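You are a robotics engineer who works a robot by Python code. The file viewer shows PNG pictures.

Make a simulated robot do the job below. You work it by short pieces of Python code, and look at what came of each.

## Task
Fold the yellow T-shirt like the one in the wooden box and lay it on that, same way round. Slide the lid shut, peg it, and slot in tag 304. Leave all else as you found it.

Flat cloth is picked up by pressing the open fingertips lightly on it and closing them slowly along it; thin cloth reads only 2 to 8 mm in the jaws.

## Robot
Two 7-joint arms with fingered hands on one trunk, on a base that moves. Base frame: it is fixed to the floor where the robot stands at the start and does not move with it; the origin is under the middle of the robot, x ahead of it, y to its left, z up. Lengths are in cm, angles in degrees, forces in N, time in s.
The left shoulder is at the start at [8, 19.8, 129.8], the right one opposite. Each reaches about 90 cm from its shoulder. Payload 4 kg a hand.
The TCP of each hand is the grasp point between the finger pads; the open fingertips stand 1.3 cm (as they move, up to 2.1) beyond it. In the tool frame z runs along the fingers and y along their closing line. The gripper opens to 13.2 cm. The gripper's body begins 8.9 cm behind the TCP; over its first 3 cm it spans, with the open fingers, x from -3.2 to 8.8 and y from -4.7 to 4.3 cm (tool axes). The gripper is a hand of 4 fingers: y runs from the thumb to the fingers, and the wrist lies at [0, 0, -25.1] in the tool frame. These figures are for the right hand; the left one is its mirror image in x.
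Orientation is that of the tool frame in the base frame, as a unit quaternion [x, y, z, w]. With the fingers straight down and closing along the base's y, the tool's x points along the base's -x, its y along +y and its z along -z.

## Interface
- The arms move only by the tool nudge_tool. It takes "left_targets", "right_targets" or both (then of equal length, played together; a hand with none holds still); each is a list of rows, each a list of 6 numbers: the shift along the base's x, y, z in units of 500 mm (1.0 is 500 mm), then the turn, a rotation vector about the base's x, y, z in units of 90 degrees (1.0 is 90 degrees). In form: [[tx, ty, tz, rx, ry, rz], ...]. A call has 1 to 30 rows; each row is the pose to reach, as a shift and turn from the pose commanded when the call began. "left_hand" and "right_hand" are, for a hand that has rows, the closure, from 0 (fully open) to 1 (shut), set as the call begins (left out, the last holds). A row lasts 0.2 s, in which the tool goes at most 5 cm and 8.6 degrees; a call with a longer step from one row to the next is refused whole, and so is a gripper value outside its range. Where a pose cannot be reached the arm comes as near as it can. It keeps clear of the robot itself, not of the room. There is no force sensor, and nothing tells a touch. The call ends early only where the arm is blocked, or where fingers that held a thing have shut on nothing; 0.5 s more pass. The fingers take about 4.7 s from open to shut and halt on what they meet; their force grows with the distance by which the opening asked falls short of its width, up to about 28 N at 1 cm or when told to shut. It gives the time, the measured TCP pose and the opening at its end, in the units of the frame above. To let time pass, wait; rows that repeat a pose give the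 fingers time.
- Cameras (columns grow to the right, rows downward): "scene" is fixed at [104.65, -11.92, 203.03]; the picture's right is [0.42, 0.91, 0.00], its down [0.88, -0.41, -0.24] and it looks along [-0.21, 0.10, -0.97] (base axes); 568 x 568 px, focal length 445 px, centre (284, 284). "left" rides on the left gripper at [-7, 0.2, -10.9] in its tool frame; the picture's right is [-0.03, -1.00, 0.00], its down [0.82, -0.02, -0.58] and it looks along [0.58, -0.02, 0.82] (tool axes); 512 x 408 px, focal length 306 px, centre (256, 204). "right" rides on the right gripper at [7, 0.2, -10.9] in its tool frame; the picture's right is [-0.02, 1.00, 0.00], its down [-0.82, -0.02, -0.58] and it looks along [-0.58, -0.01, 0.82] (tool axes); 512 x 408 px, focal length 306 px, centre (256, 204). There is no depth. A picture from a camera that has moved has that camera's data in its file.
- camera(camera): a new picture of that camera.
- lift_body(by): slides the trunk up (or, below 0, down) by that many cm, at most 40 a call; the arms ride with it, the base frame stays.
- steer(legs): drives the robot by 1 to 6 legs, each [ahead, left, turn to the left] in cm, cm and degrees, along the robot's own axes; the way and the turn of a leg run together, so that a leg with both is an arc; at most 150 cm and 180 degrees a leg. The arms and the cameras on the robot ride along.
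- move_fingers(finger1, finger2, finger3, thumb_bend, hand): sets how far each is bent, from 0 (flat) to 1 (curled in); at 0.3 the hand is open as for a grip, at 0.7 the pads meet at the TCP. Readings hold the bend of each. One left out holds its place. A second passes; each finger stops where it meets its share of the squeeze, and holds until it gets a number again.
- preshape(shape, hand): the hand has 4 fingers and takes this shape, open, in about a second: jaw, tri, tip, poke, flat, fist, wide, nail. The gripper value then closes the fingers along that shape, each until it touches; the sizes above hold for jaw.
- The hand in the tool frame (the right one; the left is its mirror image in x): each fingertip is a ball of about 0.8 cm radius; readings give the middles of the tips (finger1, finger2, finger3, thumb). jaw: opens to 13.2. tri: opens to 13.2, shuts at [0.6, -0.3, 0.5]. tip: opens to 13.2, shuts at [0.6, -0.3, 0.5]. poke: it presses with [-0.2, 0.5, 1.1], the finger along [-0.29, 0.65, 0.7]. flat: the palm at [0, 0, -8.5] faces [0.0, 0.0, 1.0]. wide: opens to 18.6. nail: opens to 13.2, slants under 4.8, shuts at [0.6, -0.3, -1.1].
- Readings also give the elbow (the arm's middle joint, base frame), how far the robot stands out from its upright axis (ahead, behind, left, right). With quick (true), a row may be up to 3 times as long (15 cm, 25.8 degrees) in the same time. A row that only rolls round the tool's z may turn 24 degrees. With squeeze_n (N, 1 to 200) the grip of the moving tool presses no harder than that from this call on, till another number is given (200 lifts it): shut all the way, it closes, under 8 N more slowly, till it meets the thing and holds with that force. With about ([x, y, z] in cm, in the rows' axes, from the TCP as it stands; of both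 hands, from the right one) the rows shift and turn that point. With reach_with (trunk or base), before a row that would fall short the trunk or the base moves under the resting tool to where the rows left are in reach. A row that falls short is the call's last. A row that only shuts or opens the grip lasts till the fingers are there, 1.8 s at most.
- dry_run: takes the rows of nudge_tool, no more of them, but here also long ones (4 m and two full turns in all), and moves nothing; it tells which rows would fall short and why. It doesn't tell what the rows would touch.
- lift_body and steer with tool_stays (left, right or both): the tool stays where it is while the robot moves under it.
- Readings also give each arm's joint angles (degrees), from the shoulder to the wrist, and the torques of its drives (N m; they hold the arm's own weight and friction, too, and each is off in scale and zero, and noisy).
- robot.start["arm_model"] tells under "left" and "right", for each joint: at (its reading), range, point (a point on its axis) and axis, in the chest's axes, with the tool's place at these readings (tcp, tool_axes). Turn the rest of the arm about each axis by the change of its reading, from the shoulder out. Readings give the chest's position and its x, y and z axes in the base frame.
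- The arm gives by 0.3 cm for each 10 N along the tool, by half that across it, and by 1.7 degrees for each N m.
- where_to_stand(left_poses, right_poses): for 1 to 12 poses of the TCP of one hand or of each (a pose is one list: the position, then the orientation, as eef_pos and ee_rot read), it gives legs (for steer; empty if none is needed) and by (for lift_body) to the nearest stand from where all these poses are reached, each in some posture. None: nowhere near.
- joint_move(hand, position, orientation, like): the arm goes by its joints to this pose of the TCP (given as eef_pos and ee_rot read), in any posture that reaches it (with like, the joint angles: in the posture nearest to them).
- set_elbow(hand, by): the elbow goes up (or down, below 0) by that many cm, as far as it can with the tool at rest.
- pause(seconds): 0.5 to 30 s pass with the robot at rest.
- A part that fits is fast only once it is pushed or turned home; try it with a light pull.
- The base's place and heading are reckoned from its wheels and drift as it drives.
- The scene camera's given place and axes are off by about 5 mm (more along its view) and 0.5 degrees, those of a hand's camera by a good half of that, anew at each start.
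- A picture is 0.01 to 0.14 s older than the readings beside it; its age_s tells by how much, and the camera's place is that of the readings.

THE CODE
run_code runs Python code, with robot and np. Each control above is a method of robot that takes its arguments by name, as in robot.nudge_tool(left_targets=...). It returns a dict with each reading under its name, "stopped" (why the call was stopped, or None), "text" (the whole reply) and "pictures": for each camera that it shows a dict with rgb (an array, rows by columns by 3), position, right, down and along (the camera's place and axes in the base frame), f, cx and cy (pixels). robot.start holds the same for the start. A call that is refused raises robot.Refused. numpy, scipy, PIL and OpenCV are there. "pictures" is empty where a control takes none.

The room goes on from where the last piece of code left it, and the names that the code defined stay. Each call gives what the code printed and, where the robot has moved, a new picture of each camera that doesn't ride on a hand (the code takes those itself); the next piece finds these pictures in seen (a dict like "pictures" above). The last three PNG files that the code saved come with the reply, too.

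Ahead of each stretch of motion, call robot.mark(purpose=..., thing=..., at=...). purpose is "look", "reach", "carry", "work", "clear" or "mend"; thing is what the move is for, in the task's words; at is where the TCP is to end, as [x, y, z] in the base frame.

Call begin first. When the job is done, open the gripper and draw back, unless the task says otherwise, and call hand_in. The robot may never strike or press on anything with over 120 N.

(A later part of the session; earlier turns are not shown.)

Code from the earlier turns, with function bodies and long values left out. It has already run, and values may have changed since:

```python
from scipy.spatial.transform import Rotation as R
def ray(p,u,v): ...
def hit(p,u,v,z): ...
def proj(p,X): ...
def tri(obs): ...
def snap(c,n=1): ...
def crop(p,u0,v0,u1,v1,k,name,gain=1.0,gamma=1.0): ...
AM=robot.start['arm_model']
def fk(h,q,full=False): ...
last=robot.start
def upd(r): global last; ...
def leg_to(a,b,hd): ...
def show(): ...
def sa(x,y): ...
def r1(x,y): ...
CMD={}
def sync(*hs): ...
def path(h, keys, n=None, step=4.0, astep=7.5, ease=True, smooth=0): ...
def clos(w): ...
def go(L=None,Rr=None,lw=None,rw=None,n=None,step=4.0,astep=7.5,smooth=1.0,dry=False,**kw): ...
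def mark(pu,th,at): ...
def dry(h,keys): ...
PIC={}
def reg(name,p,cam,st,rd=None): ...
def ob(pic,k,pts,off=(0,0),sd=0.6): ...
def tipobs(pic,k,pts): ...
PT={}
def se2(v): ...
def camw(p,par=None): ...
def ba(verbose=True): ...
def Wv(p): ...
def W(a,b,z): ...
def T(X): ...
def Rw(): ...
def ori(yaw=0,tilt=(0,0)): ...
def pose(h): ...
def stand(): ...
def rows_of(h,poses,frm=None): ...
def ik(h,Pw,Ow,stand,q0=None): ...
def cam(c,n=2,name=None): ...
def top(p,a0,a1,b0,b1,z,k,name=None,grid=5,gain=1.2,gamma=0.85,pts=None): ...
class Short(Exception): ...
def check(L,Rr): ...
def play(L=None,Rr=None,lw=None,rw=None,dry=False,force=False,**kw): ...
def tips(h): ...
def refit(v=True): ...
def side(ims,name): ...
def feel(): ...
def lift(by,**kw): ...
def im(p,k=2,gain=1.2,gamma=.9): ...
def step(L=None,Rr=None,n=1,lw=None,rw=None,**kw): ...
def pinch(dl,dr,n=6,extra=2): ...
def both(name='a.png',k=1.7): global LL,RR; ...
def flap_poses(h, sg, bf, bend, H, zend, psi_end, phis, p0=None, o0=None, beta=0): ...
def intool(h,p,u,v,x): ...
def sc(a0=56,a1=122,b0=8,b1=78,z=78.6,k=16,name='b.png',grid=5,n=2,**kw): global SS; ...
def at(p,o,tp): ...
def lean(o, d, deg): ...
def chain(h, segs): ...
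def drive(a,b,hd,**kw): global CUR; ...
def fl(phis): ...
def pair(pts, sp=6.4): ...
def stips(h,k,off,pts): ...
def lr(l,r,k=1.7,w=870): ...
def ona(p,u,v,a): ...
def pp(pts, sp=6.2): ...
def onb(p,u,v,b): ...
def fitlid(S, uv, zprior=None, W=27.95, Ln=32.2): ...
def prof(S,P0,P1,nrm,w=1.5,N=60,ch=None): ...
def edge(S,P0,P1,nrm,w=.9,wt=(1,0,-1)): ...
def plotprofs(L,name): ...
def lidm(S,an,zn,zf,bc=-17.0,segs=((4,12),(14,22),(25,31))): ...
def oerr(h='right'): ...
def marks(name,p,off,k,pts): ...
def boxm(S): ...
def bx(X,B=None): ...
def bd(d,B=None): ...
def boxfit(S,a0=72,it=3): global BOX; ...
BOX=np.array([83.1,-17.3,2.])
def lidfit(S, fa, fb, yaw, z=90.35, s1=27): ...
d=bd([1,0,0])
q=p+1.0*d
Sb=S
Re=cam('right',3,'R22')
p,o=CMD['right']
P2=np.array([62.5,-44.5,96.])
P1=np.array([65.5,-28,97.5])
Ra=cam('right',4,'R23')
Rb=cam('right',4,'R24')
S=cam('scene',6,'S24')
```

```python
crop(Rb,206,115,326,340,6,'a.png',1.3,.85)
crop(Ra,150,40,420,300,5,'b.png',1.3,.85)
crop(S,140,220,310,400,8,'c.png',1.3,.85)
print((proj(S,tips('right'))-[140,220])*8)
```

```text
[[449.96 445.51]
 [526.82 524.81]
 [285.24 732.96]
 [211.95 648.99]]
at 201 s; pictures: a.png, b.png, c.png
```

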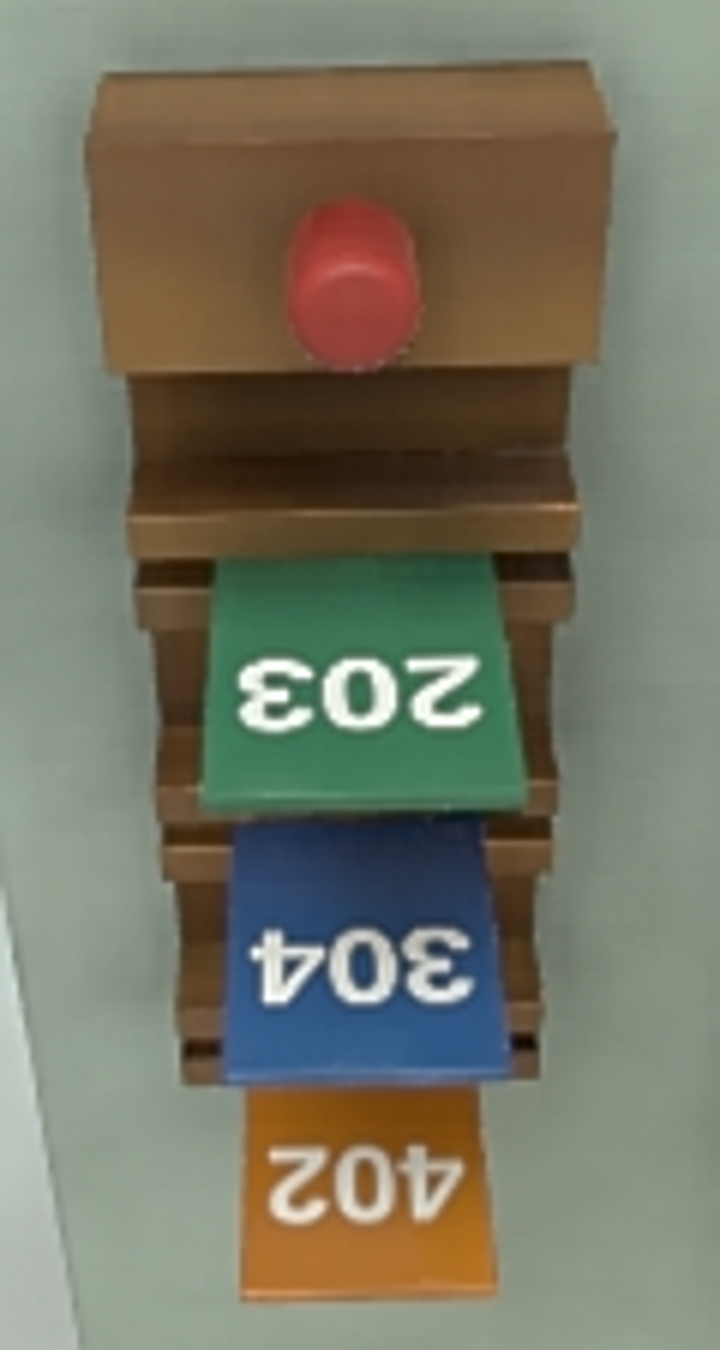

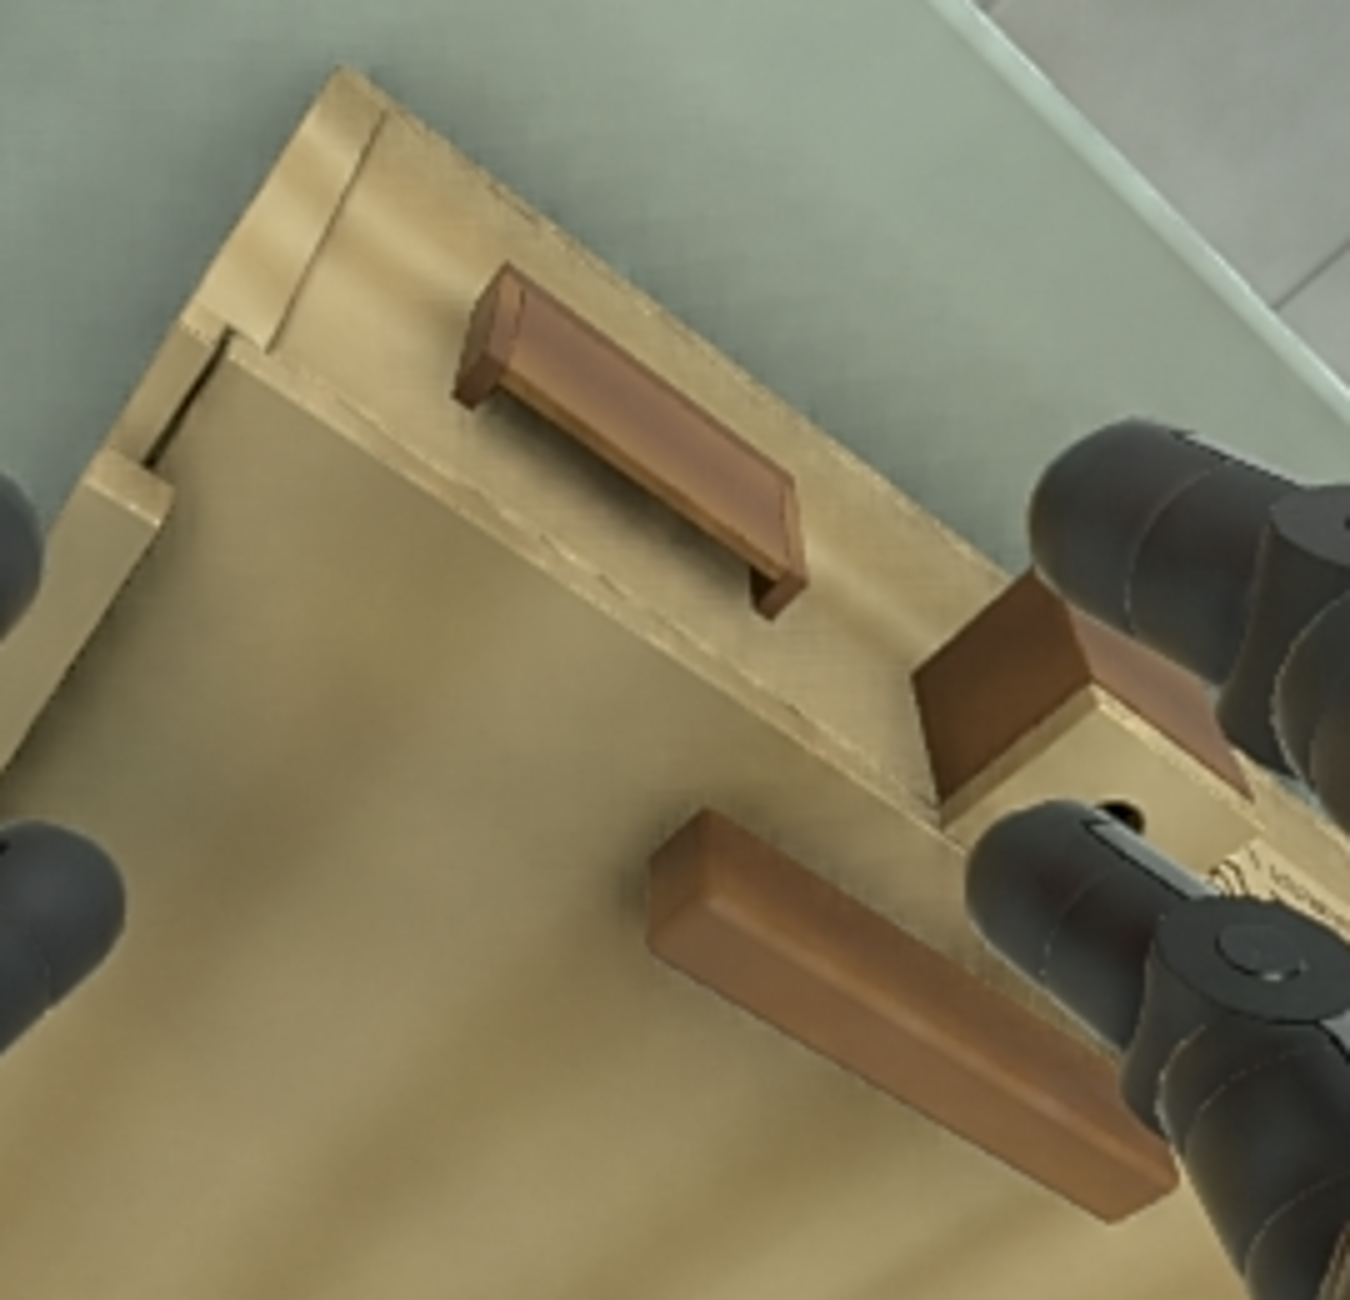

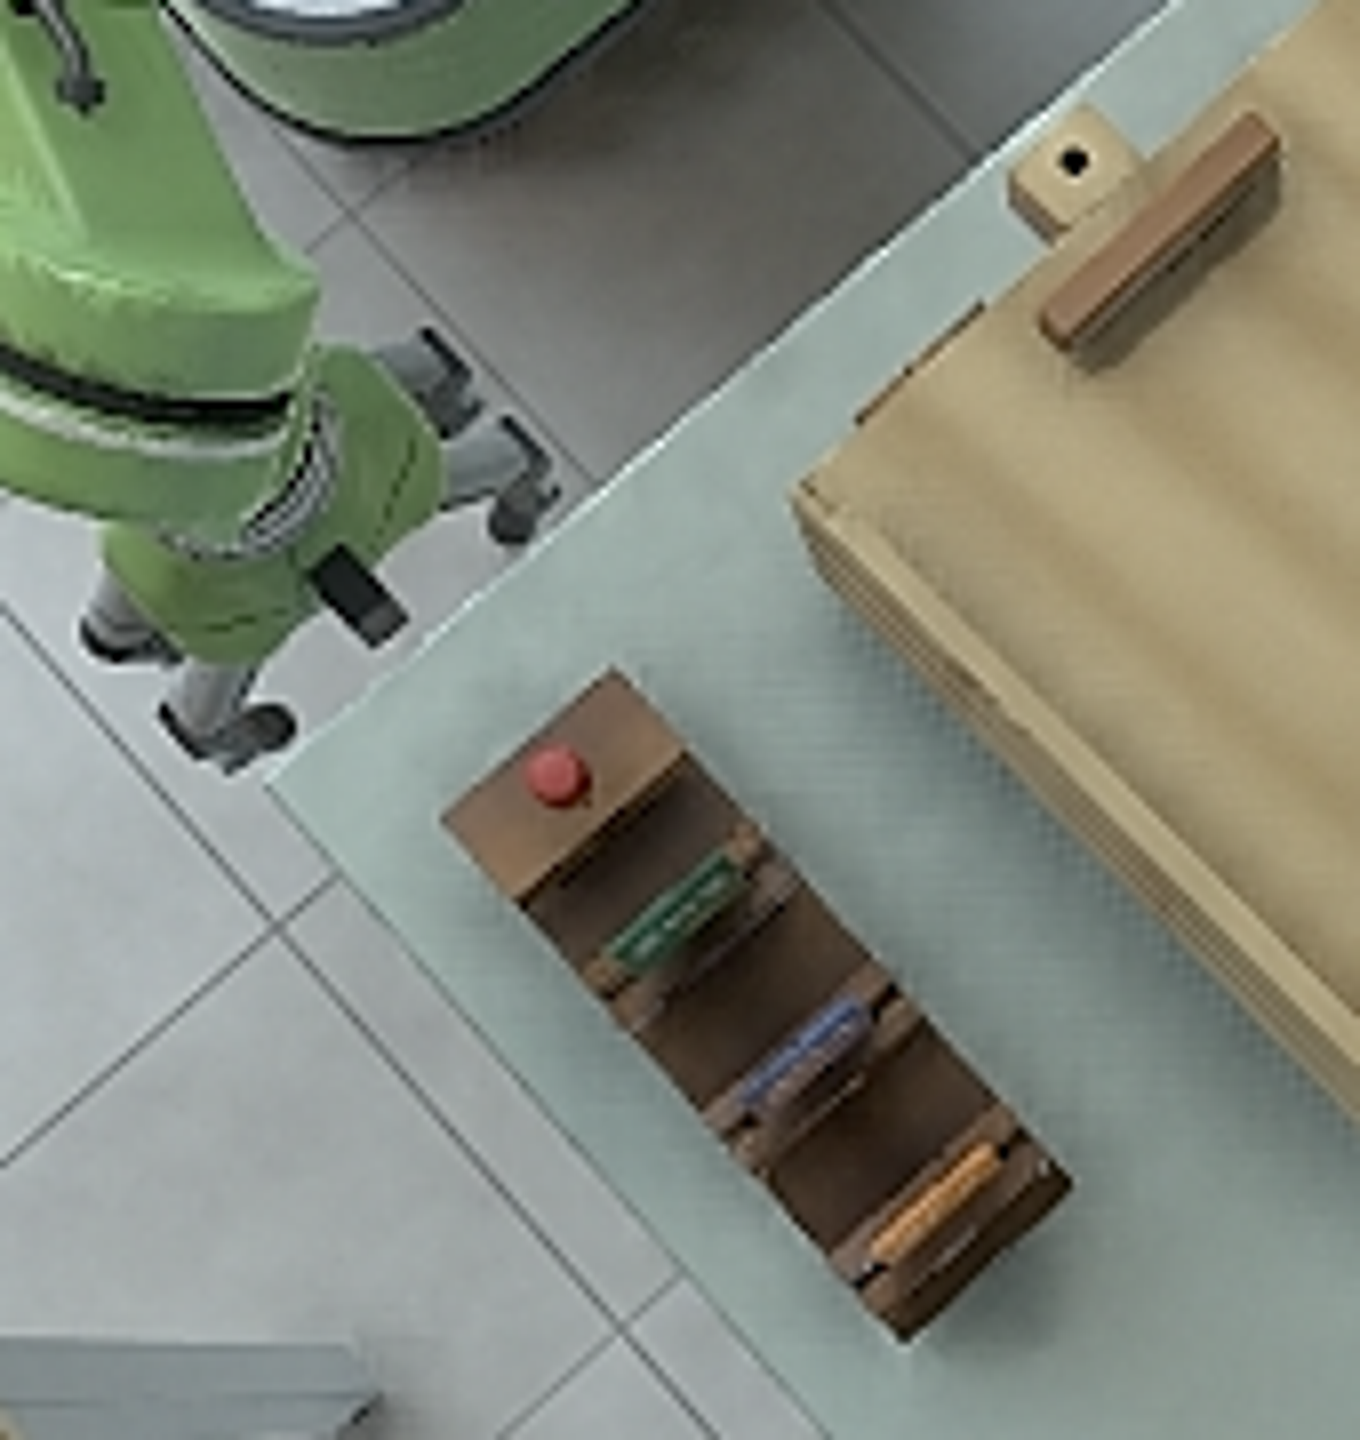

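```python
ob('R24',6,{'kNR':(84,146),'kNL':(617,134),'kFR':(106,375),'kFL':(598,362),'peg':(354,312),'gR':(203,804),'gL':(526,803),'bR':(223,1080),'bL':(511,1076),'oR':(242,1297),'oL':(497,1293)},(206,115))
ob('R24',2.5,{'tNR':(435,163)},sd=1.5)
ob('S24',8,{'kNL':(613,665),'kNR':(440,820),'kFR':(517,903),'kFL':(687,750),'peg':(555,773),'gL':(728,853),'gR':(608,955),'bL':(858,1003),'bR':(737,1103),'oL':(992,1148),'oR':(873,1252),
 'H':(1074,161),'tbR':(1012,170),'tbL':(1086,103),'HNR':(1040,322),'HFR':(1066,348),'HNL':(1256,110),'HFL':(1281,137)},(140,220),sd=.45)
ob('R23',5,{'tbR':(1100,708),'tbL':(1268,828),'H':(1118,824),'HNR':(706,897),'HFR':(645,938),'HFL':(1112,1224),'HNL':(1182,1180)},(150,40),sd=.8)
ob('R23',2.5,{'gL':(98,191),'bL':(48,348),'oL':(12,466),'kFL':(290,50)},sd=.8)
stips('right',8,(140,220),{1:(512,525),2:(275,724)})
refit()
for n in ['kNR','kNL','kFR','kFL','peg','gR','gL','bR','bL','oR','oL','H','tbR','tbL','HNR','HFR','HNL','HFL']:print(n,PT[n])
show()
```

```text
cost 51.23552125519276 zt [78.18] +- 0.12872875742897852
  res R1 frBot [1.5  0.44]
  res R4 slL [-1.23 -1.96]
  res L10 colL [ 0.02 -1.42]
  res S0 redNL [-1.72 -0.05]
  tip R3 [-2.59 -1.7 ]
  stip 1 [ 0.07 -0.66]
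  stip 1 [0.61 0.17]
  stip 4 [ 0.22 -0.09]
  stip 4 [ 0.21 -0.17]
  stip 4 [ 0.07 -0.06]
  stip 4 [-0.01 -0.08]
  stip 4 [-0.33  0.2 ]
  stip 4 [-0.22  0.64]
  stip 4 [0.14 0.15]
  stip 4 [-0.22 -0.39]
  stip 8 [ 0.11 -0.21]
  stip 8 [-0.54  0.87]
{'scene': array([-0.87, -0.11,  0.13, -0.15,  0.32, -0.  ]), 'left': array([ 0.29,  0.01, -0.44, -0.09, -0.13, -0.08]), 'right': array([-0.06,  0.11, -0.15,  0.48,  0.05,  0.03]), 'zt': array([78.18]), 'st0': array([-0.32,  0.28,  0.22]), 'st1': array([-1.58,  0.36, -0.27]), 'st2': array([-1.44, -0.25, -0.3 ]), 'st3': array([-1.57, -0.15, -0.39]), 'st4': array([-1.68, -0.11, -0.46]), 'st5': array([-1.83, -0.62, -0.53]), 'st6': array([-1.95, -0.64, -0.55]), 'st7': array([-1.94, -1.  , -0.37]), 'st8': array([-2.16, -1.13, -0.49])}
kNR [ 65.7  -48.18  81.34]
kNL [ 65.62 -40.28  81.55]
kFR [ 69.65 -48.17  81.31]
kFL [ 69.59 -40.23  81.23]
peg [ 67.56 -44.21  83.27]
gR [ 74.1  -46.66  86.63]
gL [ 74.2  -41.72  86.61]
bR [ 80.55 -46.67  86.63]
bL [ 80.69 -41.75  86.58]
oR [ 87.04 -46.6   86.57]
oL [ 87.07 -41.74  86.59]
H [ 65.01 -17.98  90.18]
tbR [ 63.88 -19.76  90.09]
tbL [ 63.68 -16.24  90.08]
HNR [ 68.77 -22.77  92.19]
HFR [ 70.03 -22.79  92.05]
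HNL [ 68.3  -12.83  92.06]
HFL [ 69.62 -12.95  92.28]
t 201.4 stand [ -3.28  -9.41  -0.19 130.92]
left [41.39 21.25 95.96] w 4.5 q [23.3, -34.5, 62.2, 98.2, 55.6, -128.2, -153.1] bend [0.57, 0.56, 0.56, 0.56]
right [ 61.8  -44.86  96.03] w 7.88 q [15.1, 41.7, 42.6, 14.3, 42.0, -121.9, -63.1] bend [0.46, 0.46, 0.46, 0.47]
at 201 s; pictures: none, as the robot has not moved
```

```python
S=camw(PIC['S24']);Ra=camw(PIC['R23']);Rb=camw(PIC['R24']);R1=camw(PIC['R1']);R22=camw(PIC['R22'])
BOX[0]+=.13;boxfit(S,76)
def tobox(X,B=None):
    B=BOX if B is None else B
    return R.from_euler('z',-B[2],degrees=True).apply(np.array(X,float)-[B[0],B[1],0])+[82.2,-17.12,0]
def onface(p,u,v,a,B=None):
    o,d=ray(p,u,v);o=tobox(o,B);d=R.from_euler('z',-(BOX if B is None else B)[2],degrees=True).apply(d)
    return o+d*(a-o[0])/d[0]
print('H',tobox(PT['H']),'tab',tobox(PT['tbR']),tobox(PT['tbL']))
print('box foot',tobox(hit(Ra,150+345/5,40+66/5,78.18)))
for a in (65.5,65.7):
  print(a,[onface(Ra,150+x/5,40+y/5,a) for x,y in ((455,395),(472,408),(753,606),(770,618))])
B0=np.array([82.2,-17.15,-.1])
print('R1',[onface(R1,x/3,y/3,65.7,B0) for x,y in ((506,517),(521,517),(715,511),(728,511))])
print('knob foot',hit(Rb,206+352/6,115+198/6,81.3),'knob sides',hit(Rb,206+288/6,115+300/6,83.0),hit(Rb,206+421/6,115+300/6,83.0))
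crop(R22,320,0,380,60,16,'a.png',2.0,.7)
crop(R1,155,130,255,185,12,'b.png',1.4,.8)
crop(Ra,230,85,320,170,12,'c.png',1.5,.8)
```

```text
BOX [ 83.18 -17.42   2.16] res [-0.02  0.02 -0.02  0.02 -0.    0.  ] mouth [ 67.99 -17.99]
H [ 64.02 -16.99  90.18] tab [ 62.82 -18.73  90.09] [ 62.76 -15.21  90.08]
box foot [ 65.76 -31.62  78.18]
65.5 [array([ 65.5 , -28.11,  87.96]), array([ 65.5 , -27.82,  87.98]), array([ 65.5 , -22.64,  87.95]), array([ 65.5 , -22.3 ,  87.95])]
65.7 [array([ 65.7 , -28.04,  87.5 ]), array([ 65.7 , -27.74,  87.52]), array([ 65.7 , -22.43,  87.49]), array([ 65.7 , -22.08,  87.49])]
R1 [array([ 65.7 , -28.33,  87.11]), array([ 65.7 , -27.91,  87.14]), array([ 65.7 , -22.58,  87.17]), array([ 65.7 , -22.23,  87.19])]
knob foot [ 66.65 -44.19  81.3 ] knob sides [ 67.48 -45.18  83.  ] [ 67.52 -43.22  83.  ]
at 201 s; pictures: a.png, b.png, c.png
```

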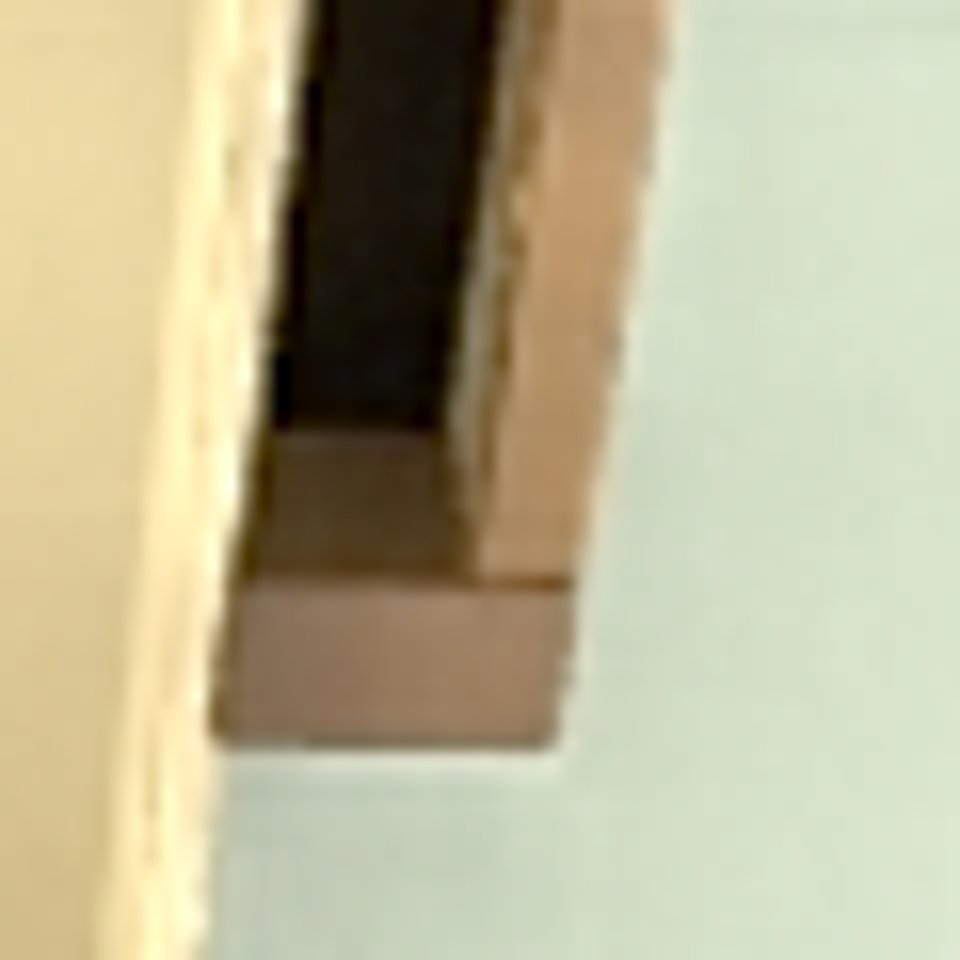

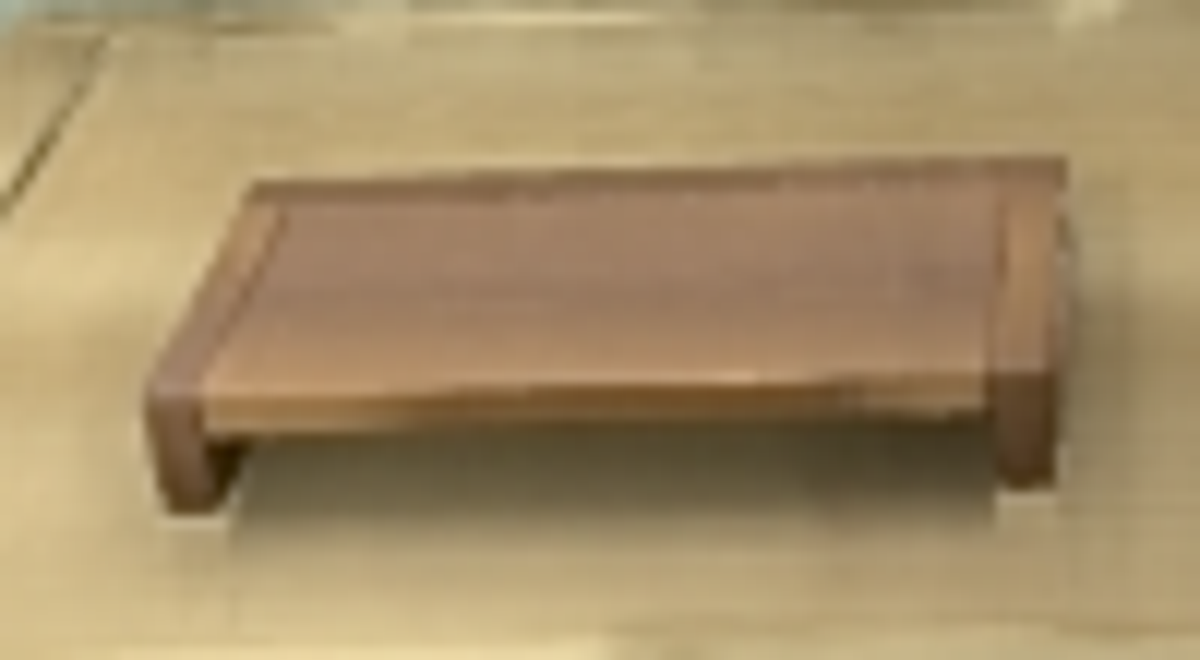

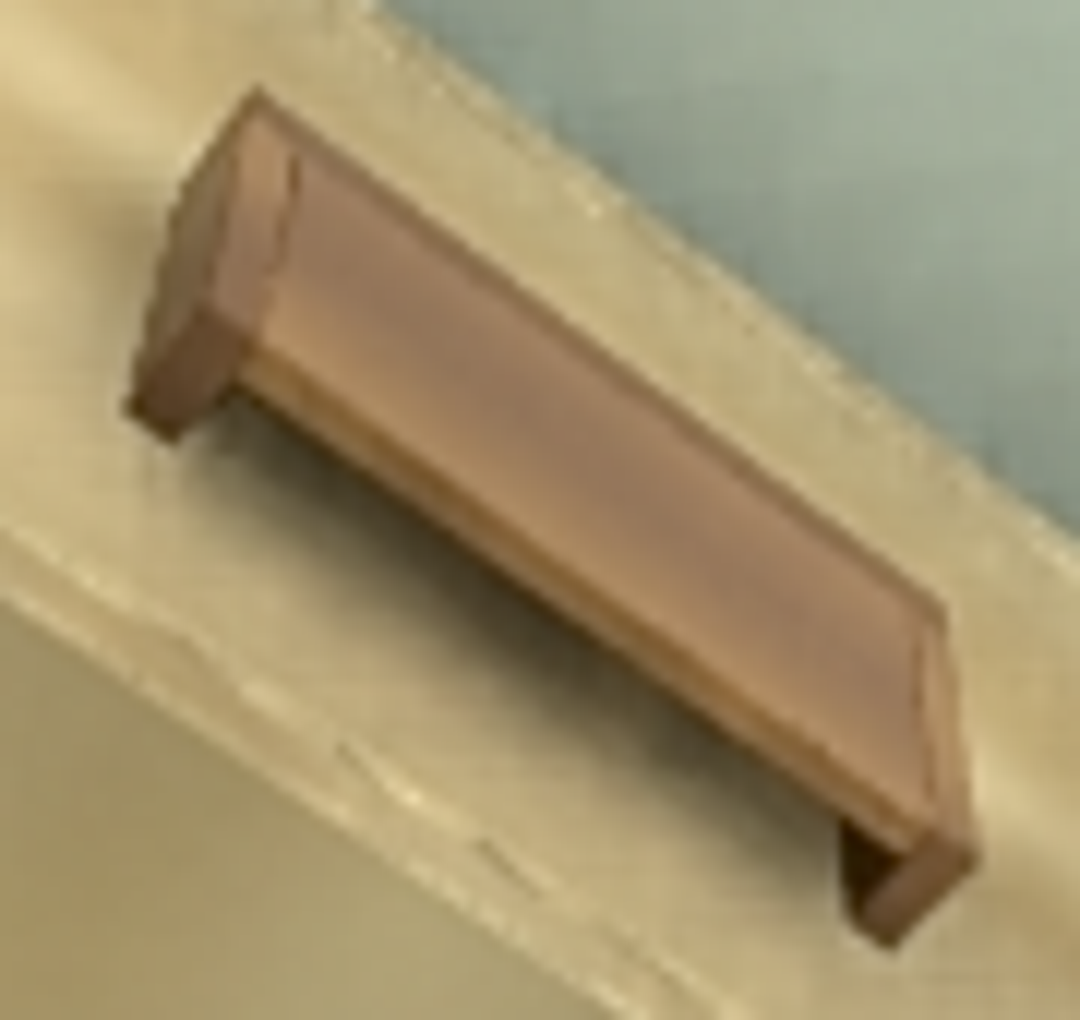

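```python
zt_=87.3
print('R22 top',[tobox(hit(R22,320+x/16,y/16,zt_)) for x,y in ((215,745),(555,748),(575,582),(480,580),(245,578))])
print('R23 top',[tobox(hit(Ra,230+x/12,85+y/12,zt_)) for x,y in ((128,405),(212,305),(258,340),(240,370),(172,442),(845,915),(905,855),(935,830),(980,858),(888,950))])
print('R23 bottom',[onface(Ra,230+x/12,85+y/12,64.8) for x,y in ((212,305),(258,88),(305,148),(980,858),(943,603),(915,620))])
print('R1 bottom',[onface(R1,155+x/12,130+y/12,64.75,B0) for x,y in ((146,395),(252,182),(290,207),(1060,372),(1068,156),(1005,187))])
print(robot.start['arm_model']['right'].keys() if isinstance(robot.start['arm_model']['right'],dict) else robot.start['arm_model']['right'])
```

```text
R22 top [array([ 65.56, -22.02,  87.3 ]), array([ 64.68, -22.03,  87.3 ]), array([ 64.69, -22.42,  87.3 ]), array([ 64.93, -22.42,  87.3 ]), array([ 65.53, -22.42,  87.3 ])]
R23 top [array([ 65.78, -28.03,  87.3 ]), array([ 64.97, -27.99,  87.3 ]), array([ 64.98, -27.65,  87.3 ]), array([ 65.19, -27.63,  87.3 ]), array([ 65.81, -27.69,  87.3 ]), array([ 65.8 , -22.36,  87.3 ]), array([ 65.22, -22.35,  87.3 ]), array([ 64.97, -22.33,  87.3 ]), array([ 64.94, -21.97,  87.3 ]), array([ 65.82, -21.96,  87.3 ])]
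R23 bottom [array([ 64.8 , -28.06,  87.73]), array([ 64.8 , -28.08,  84.24]), array([ 64.8 , -27.67,  84.62]), array([ 64.8 , -22.13,  87.66]), array([ 64.8 , -22.15,  84.21]), array([ 64.8 , -22.46,  84.84])]
R1 bottom [array([ 64.75, -28.22,  87.29]), array([ 64.75, -28.26,  83.83]), array([ 64.75, -27.87,  84.31]), array([ 64.75, -22.11,  87.41]), array([ 64.75, -22.17,  83.87]), array([ 64.75, -22.61,  84.39])]
dict_keys(['at', 'range', 'point', 'axis', 'slides', 'tcp', 'tool_axes'])
at 201 s; pictures: none, as the robot has not moved
```

```python
print(AM['right']['range'])
poses=[([62,-44.6,96],0),([67.6,-44.2,88],0),([67.6,-44.2,82.8],0),([67.6,-44.2,92],0),([66,-30,98],0),([65,-18,97],0),([65,-18,91.7],0),([65,-18,96],0),([72,-32,97],45),([80.6,-44.2,92],90),([80.6,-44.2,86.2],90),([80.6,-44.2,97],90),([66.7,-26,98],92),([66.7,-26,91.7],92)]
rg=np.array(AM['right']['range'])
for sa,sb,sz in ((10,-9.4,131),(14,-9.4,131),(18,-9.4,131),(14,-14,131),(18,-14,131),(14,-9.4,135)):
    q=None;out=[]
    for P,y in poses:
        q,e,el=ik('right',P,ori(y),(sa,sb,0,sz),q)
        out.append('%.1f/%d'%(e,min((q-rg[:,0]).min(),(rg[:,1]-q).min())))
    print(sa,sb,sz,out,np.round(q))
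print([ (k,last[k]) for k in last if 'stands' in k])
```

```text
[[-107.0, 107.0], [-66.0, 124.0], [-26.0, 95.0], [2.0, 147.0], [-164.0, 164.0], [-164.0, 164.0], [-172.0, 172.0]]
10 -9.4 131 ['0.0/13', '0.0/22', '0.0/23', '0.0/19', '0.0/8', '0.0/9', '0.0/15', '0.0/10', '0.0/18', '1.1/9', '2.3/5', '0.5/12', '10.3/2', '9.3/2'] [  -4.   91.  -24.    4.   31. -100. -148.]
14 -9.4 131 ['0.0/5', '0.0/28', '0.0/29', '0.0/21', '0.0/2', '0.0/2', '0.0/9', '0.0/3', '0.0/22', '0.0/16', '0.0/9', '0.0/16', '0.0/5', '0.0/14'] [  -4.   -8.   80.   33.   48. -132. -130.]
18 -9.4 131 ['0.0/2', '0.0/23', '0.0/32', '0.0/15', '0.0/2', '0.0/2', '0.0/12', '0.0/3', '0.0/7', '0.0/24', '0.0/16', '0.0/26', '0.0/3', '0.0/16'] [  -4.  -18.   79.   49.   55. -141. -123.]
14 -14 131 ['0.0/2', '0.0/25', '0.0/30', '0.0/18', '0.0/2', '0.0/5', '0.0/12', '0.0/6', '0.0/22', '0.0/22', '0.0/15', '0.0/18', '0.0/7', '0.0/16'] [ -10.   -6.   78.   33.   49. -132. -124.]
18 -14 131 ['0.0/2', '0.0/24', '0.0/32', '0.0/15', '0.0/2', '0.0/5', '0.0/14', '0.0/6', '0.0/7', '0.0/30', '0.0/22', '0.0/23', '0.0/5', '0.0/17'] [ -11.  -16.   77.   49.   55. -142. -116.]
14 -9.4 135 ['0.0/16', '0.0/33', '0.0/32', '0.0/30', '0.0/8', '0.0/9', '0.0/17', '0.0/10', '0.0/29', '0.0/11', '0.5/3', '0.0/17', '0.0/18', '0.0/29'] [  -4.   -6.   66.   44.   48. -131. -131.]
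[('stands out', [71.0, 28.0, 40.0, 42.0])]
at 201 s; pictures: none, as the robot has not moved
```

```python
s0=np.array(stand())
for sa,sb,sz in ((15,-12,131),(15,-12,134),(18,-12,134),(18,-12,137),(20,-14,135)):
    dlt=np.array([sa-s0[0],sb-s0[1],sz-s0[3]])
    Q=[(np.array(P,float)-dlt,ori(y)) for P,y in poses]
    ok,t=check(None,Q);print(sa,sb,sz,ok,t[:300])
```

```text
15 -12 131 True every row is in reach
15 -12 134 True every row is in reach
18 -12 134 True every row is in reach
18 -12 137 True every row is in reach
20 -14 135 True every row is in reach
at 201 s; pictures: scene
```

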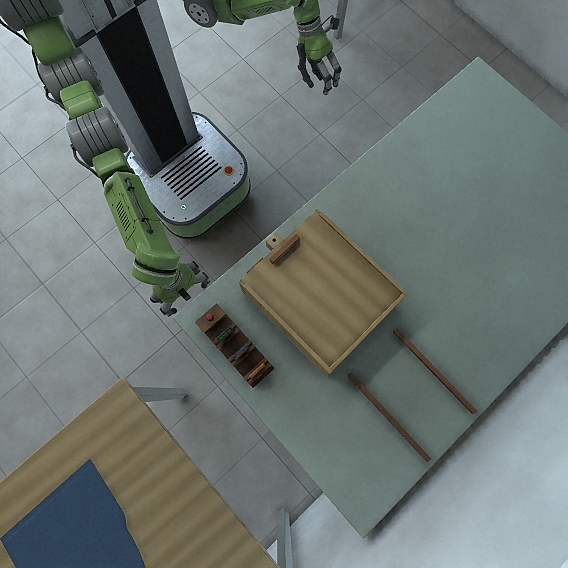

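```python
mark('reach','peg',pose('right')[0])
drive(14.5,-11.5,0,tool_stays='right')
r=upd(robot.preshape(shape='tri',hand='right'));print(r['text'])
sync()
Rb=cam('right',4,'R25');S=cam('scene',6,'S25')
im(Rb,2.5).save('a.png');crop(Rb,206,115,326,340,6,'b.png',1.3,.85)
```

```text
[]
t 205.8 stand [ 14.13 -12.02   0.31 130.95]
left [59.05 19.37 95.98] w 4.5 q [23.2, -34.4, 62.1, 98.1, 55.5, -128.2, -153.1] bend [0.57, 0.56, 0.56, 0.56]
right [ 61.88 -44.88  96.15] w 7.88 q [19.0, -20.1, 95.8, 33.9, 54.4, -140.6, -54.1] bend [0.46, 0.46, 0.46, 0.47]
time_s: 206.7
left_eef_pos: [51.86, 38.5, 95.96]
left_ee_rot: [0.793, -0.57, 0.125, -0.176]
left_gripper_width: 4.5
left_shape: jaw
left_bend: [0.57, 0.56, 0.56, 0.56]
left_fingertips: [[-1.79, 2.92, 0.44], [1.79, 2.91, 0.51], [1.77, -2.99, 0.51], [-1.91, -3.03, 0.58]]
left_joint angles: [23.2, -34.3, 62.1, 98.0, 55.4, -128.2, -153.1]
left_joint torques: [-0.62, 4.89, 10.68, 5.52, 0.2, 0.46, -0.03]
left_elbow: [21.6, 17.2, 103.9]
right_eef_pos: [74.5, -21.7, 96.11]
right_ee_rot: [-0.156, 0.988, -0.001, 0.002]
right_gripper_width: 12.88
right_shape: tri
right_bend: [0.3, 0.3, 0.3, 0.31]
right_fingertips: [[1.8, 7.27, 0.64], [-1.77, 7.25, 0.49], [-1.78, -7.34, 0.64], [1.8, -7.42, 0.51]]
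right_joint angles: [18.9, -20.1, 95.7, 33.8, 54.4, -140.6, -54.1]
right_joint torques: [-0.06, 8.34, 5.87, 5.82, 0.08, 0.13, -0.26]
right_elbow: [44.3, -21.4, 114.5]
trunk travel left (down, up): [-71.9, 12.1]
robot x, y, heading: [18.86, -5.29, 18.4]
stands out: [53.0, 28.0, 40.0, 42.0]
chest position: [19.23, -5.04, 130.95]
chest axes: [[0.9491, 0.3151, -0.0015], [-0.3151, 0.9491, 0.0001], [0.0015, 0.0003, 1.0]]
at 207 s; pictures: scene, a.png, b.png
```

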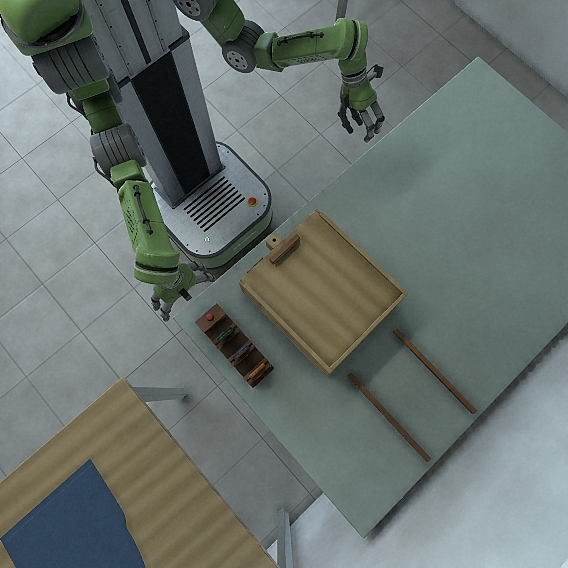

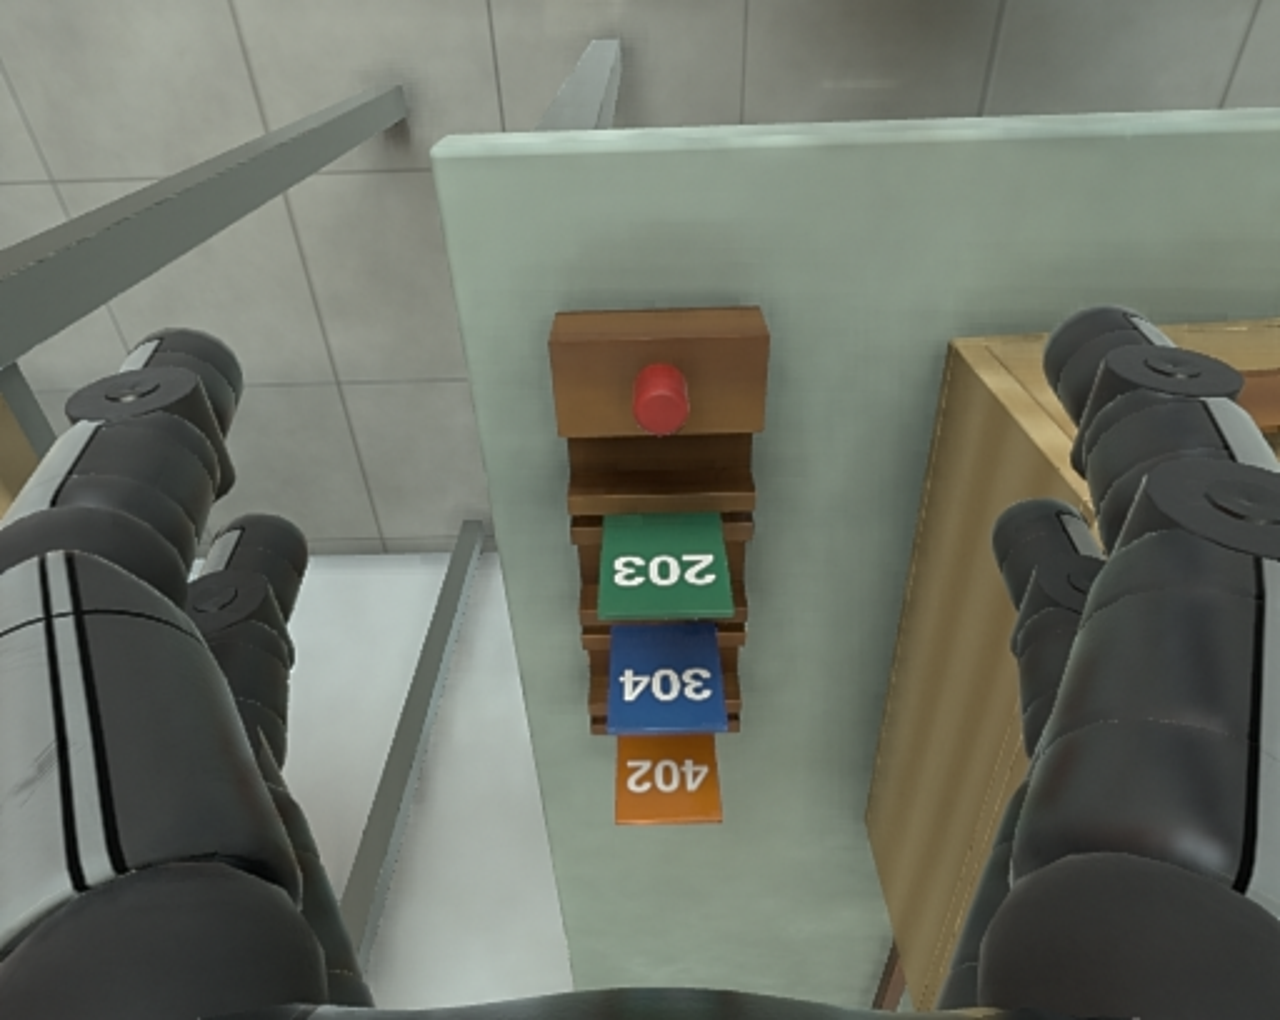

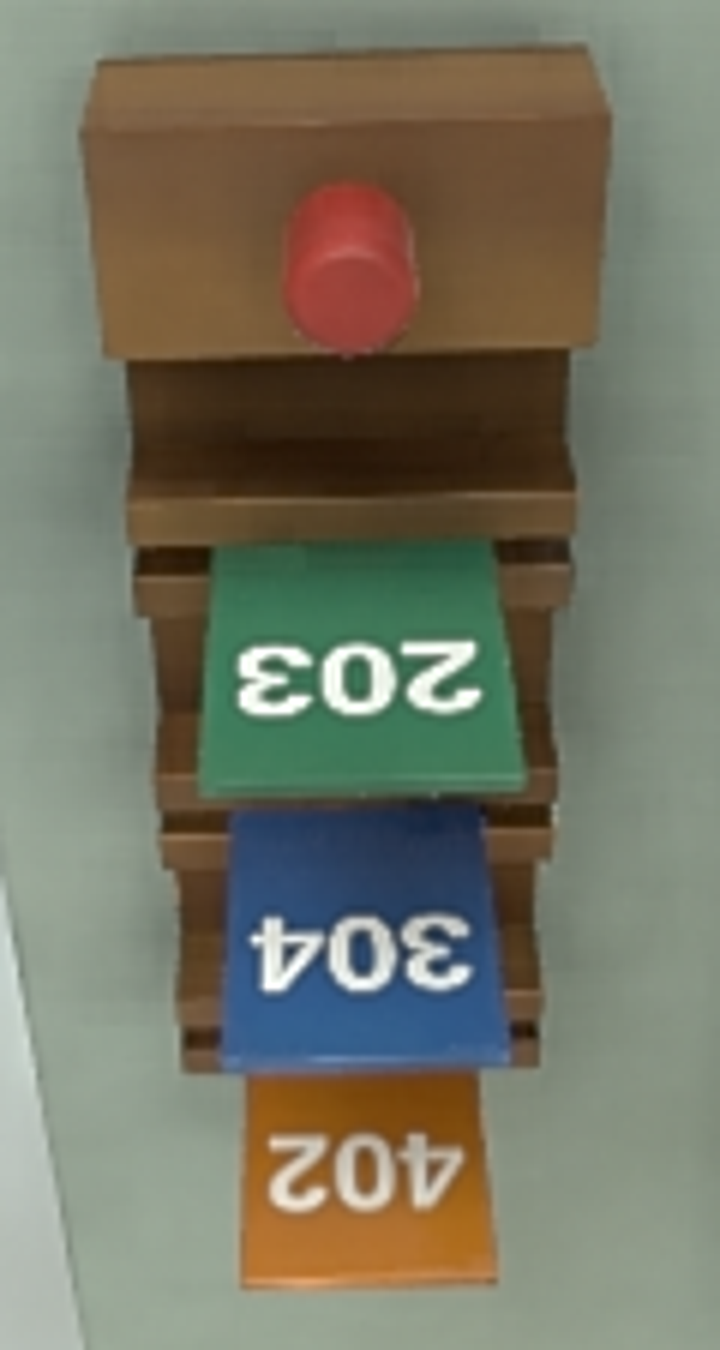

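```python
ob('R25',6,{'kNR':(80,131),'kNL':(613,117),'kFR':(104,360),'kFL':(596,347),'peg':(351,297),'gR':(200,790),'gL':(525,788),'bR':(221,1066),'bL':(509,1061),'oR':(242,1286),'oL':(497,1281)},(206,115))
ob('R25',2.5,{'tNR':(432,156)},sd=1.5)
crop(S,325,100,395,150,16,'a.png',1.3,.85);print((proj(S,tips('left'))-[325,100])*16)
refit(False);show();print(PT['peg'])
q=np.array([PT['peg'][0]+.3,PT['peg'][1],87.5])
mark('reach','peg',q)
go(Rr=[(q,ori(0))],rw=3.4,n=12)
feel();print(last['right_fingertips'],last['right_bend'])
Rb=cam('right',4,'R26');im(Rb,2.5).save('b.png')
```

```text
[[543.35 368.85]
 [397.04 498.33]
 [646.26 623.39]
 [802.89 493.8 ]]
cost 52.094281117912544 zt [78.18] +- 0.12808984981517024
t 206.7 stand [ 14.24 -11.82   0.24 130.95]
left [59.24 19.5  95.96] w 4.5 q [23.2, -34.3, 62.1, 98.0, 55.4, -128.2, -153.1] bend [0.57, 0.56, 0.56, 0.56]
right [ 61.99 -44.75  96.11] w 12.88 q [18.9, -20.1, 95.7, 33.8, 54.4, -140.6, -54.1] bend [0.3, 0.3, 0.3, 0.31]
[ 67.55 -44.21  83.27]
left cmd [59.24 19.5  95.96] is [59.25 19.5  95.96] tipz [94.33 94.27 96.75 96.72] w 4.5 tq [-0.65, 4.34, 10.77, 5.71, 0.19, 0.44, -0.03] ft [ 2.92  0.44  2.91  0.51 -2.99  0.51 -3.03  0.58]
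right cmd [ 67.85 -44.21  87.5 ] is [ 67.84 -44.2   87.48] tipz [86.88 87.03 86.9  86.91] w 3.33 tq [0.08, 9.8, 6.08, 5.92, -0.06, 0.2, -0.29] ft [ 2.36  0.59  2.58  0.45 -2.38  0.59 -2.47  0.57]
[[1.82, 2.36, 0.59], [-1.77, 2.58, 0.45], [-1.8, -2.38, 0.59], [1.79, -2.47, 0.57]] [0.6, 0.6, 0.6, 0.6]
at 209 s; pictures: scene, a.png, b.png
```

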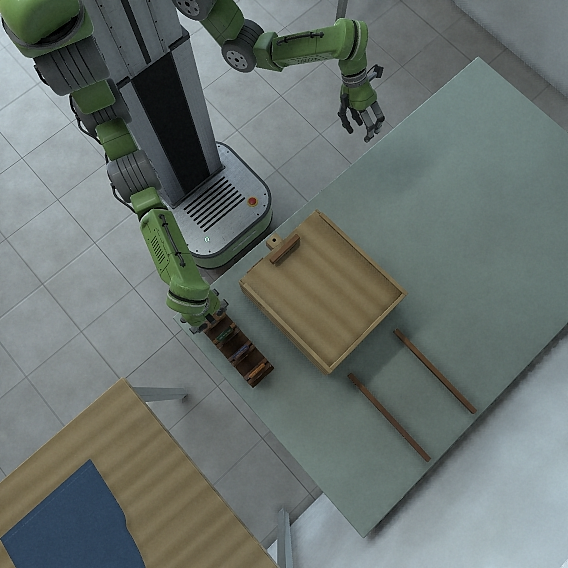

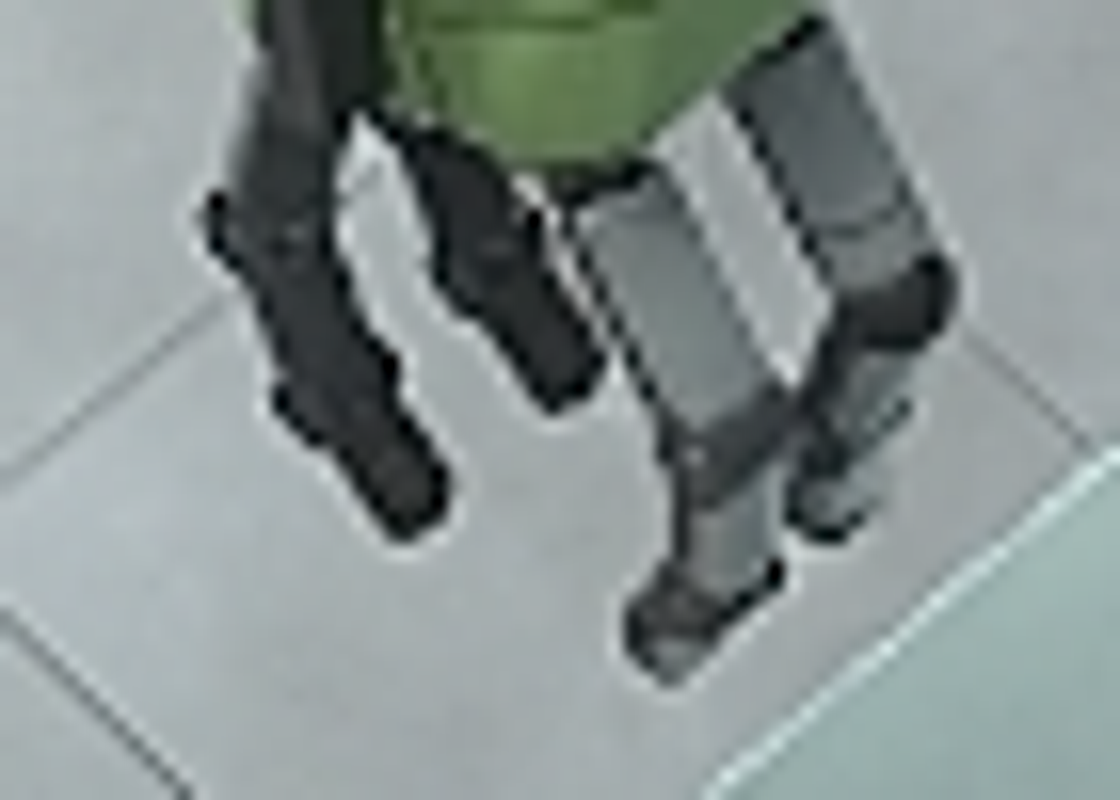

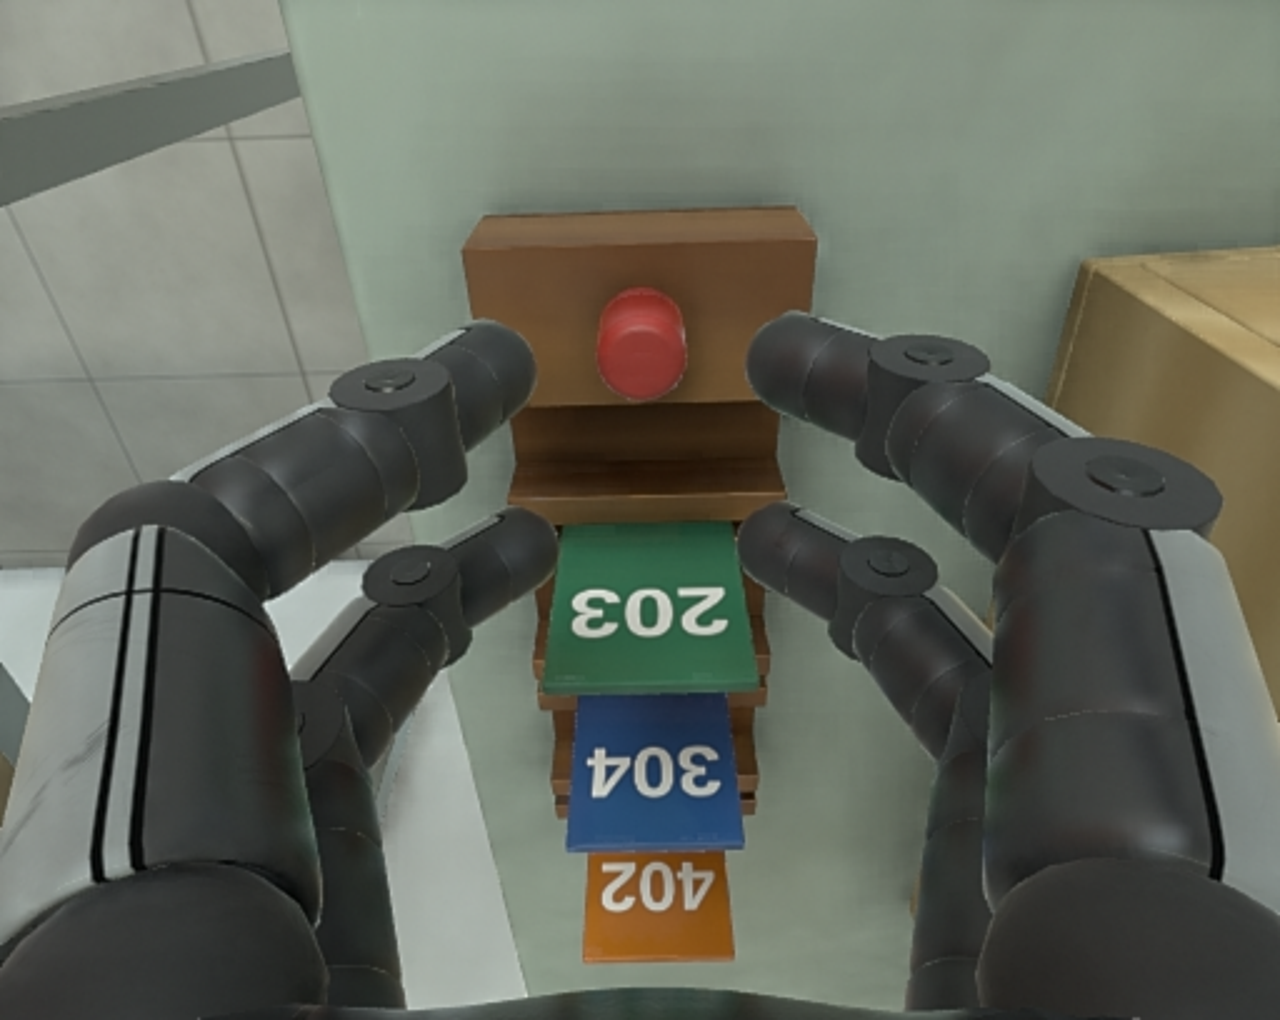

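```python
crop(Rb,176,70,336,190,9,'a.png',1.3,.85)
marks('a.png',Rb,[176,70],9,[(PT[n],'lime') for n in ['kNR','kNL','kFR','kFL','peg']]+[(PT['peg']+[.95*np.cos(t),.95*np.sin(t),dz],'cyan') for t in np.arange(0,6.28,.785) for dz in (-.15,-1.95)])
print(proj(Rb,tips('right'))*2.5)
print(proj(Rb,[PT[n] for n in ['gR','gL','bR','bL','oR','oL']])*2.5)
```

```text
[[784.23 355.94]
 [781.15 536.9 ]
 [519.7  539.21]
 [489.11 365.13]]
[[541.36 688.53]
 [758.29 686.9 ]
 [564.46 848.5 ]
 [743.31 846.26]
 [583.33 960.79]
 [733.81 958.93]]
at 209 s; pictures: a.png
```

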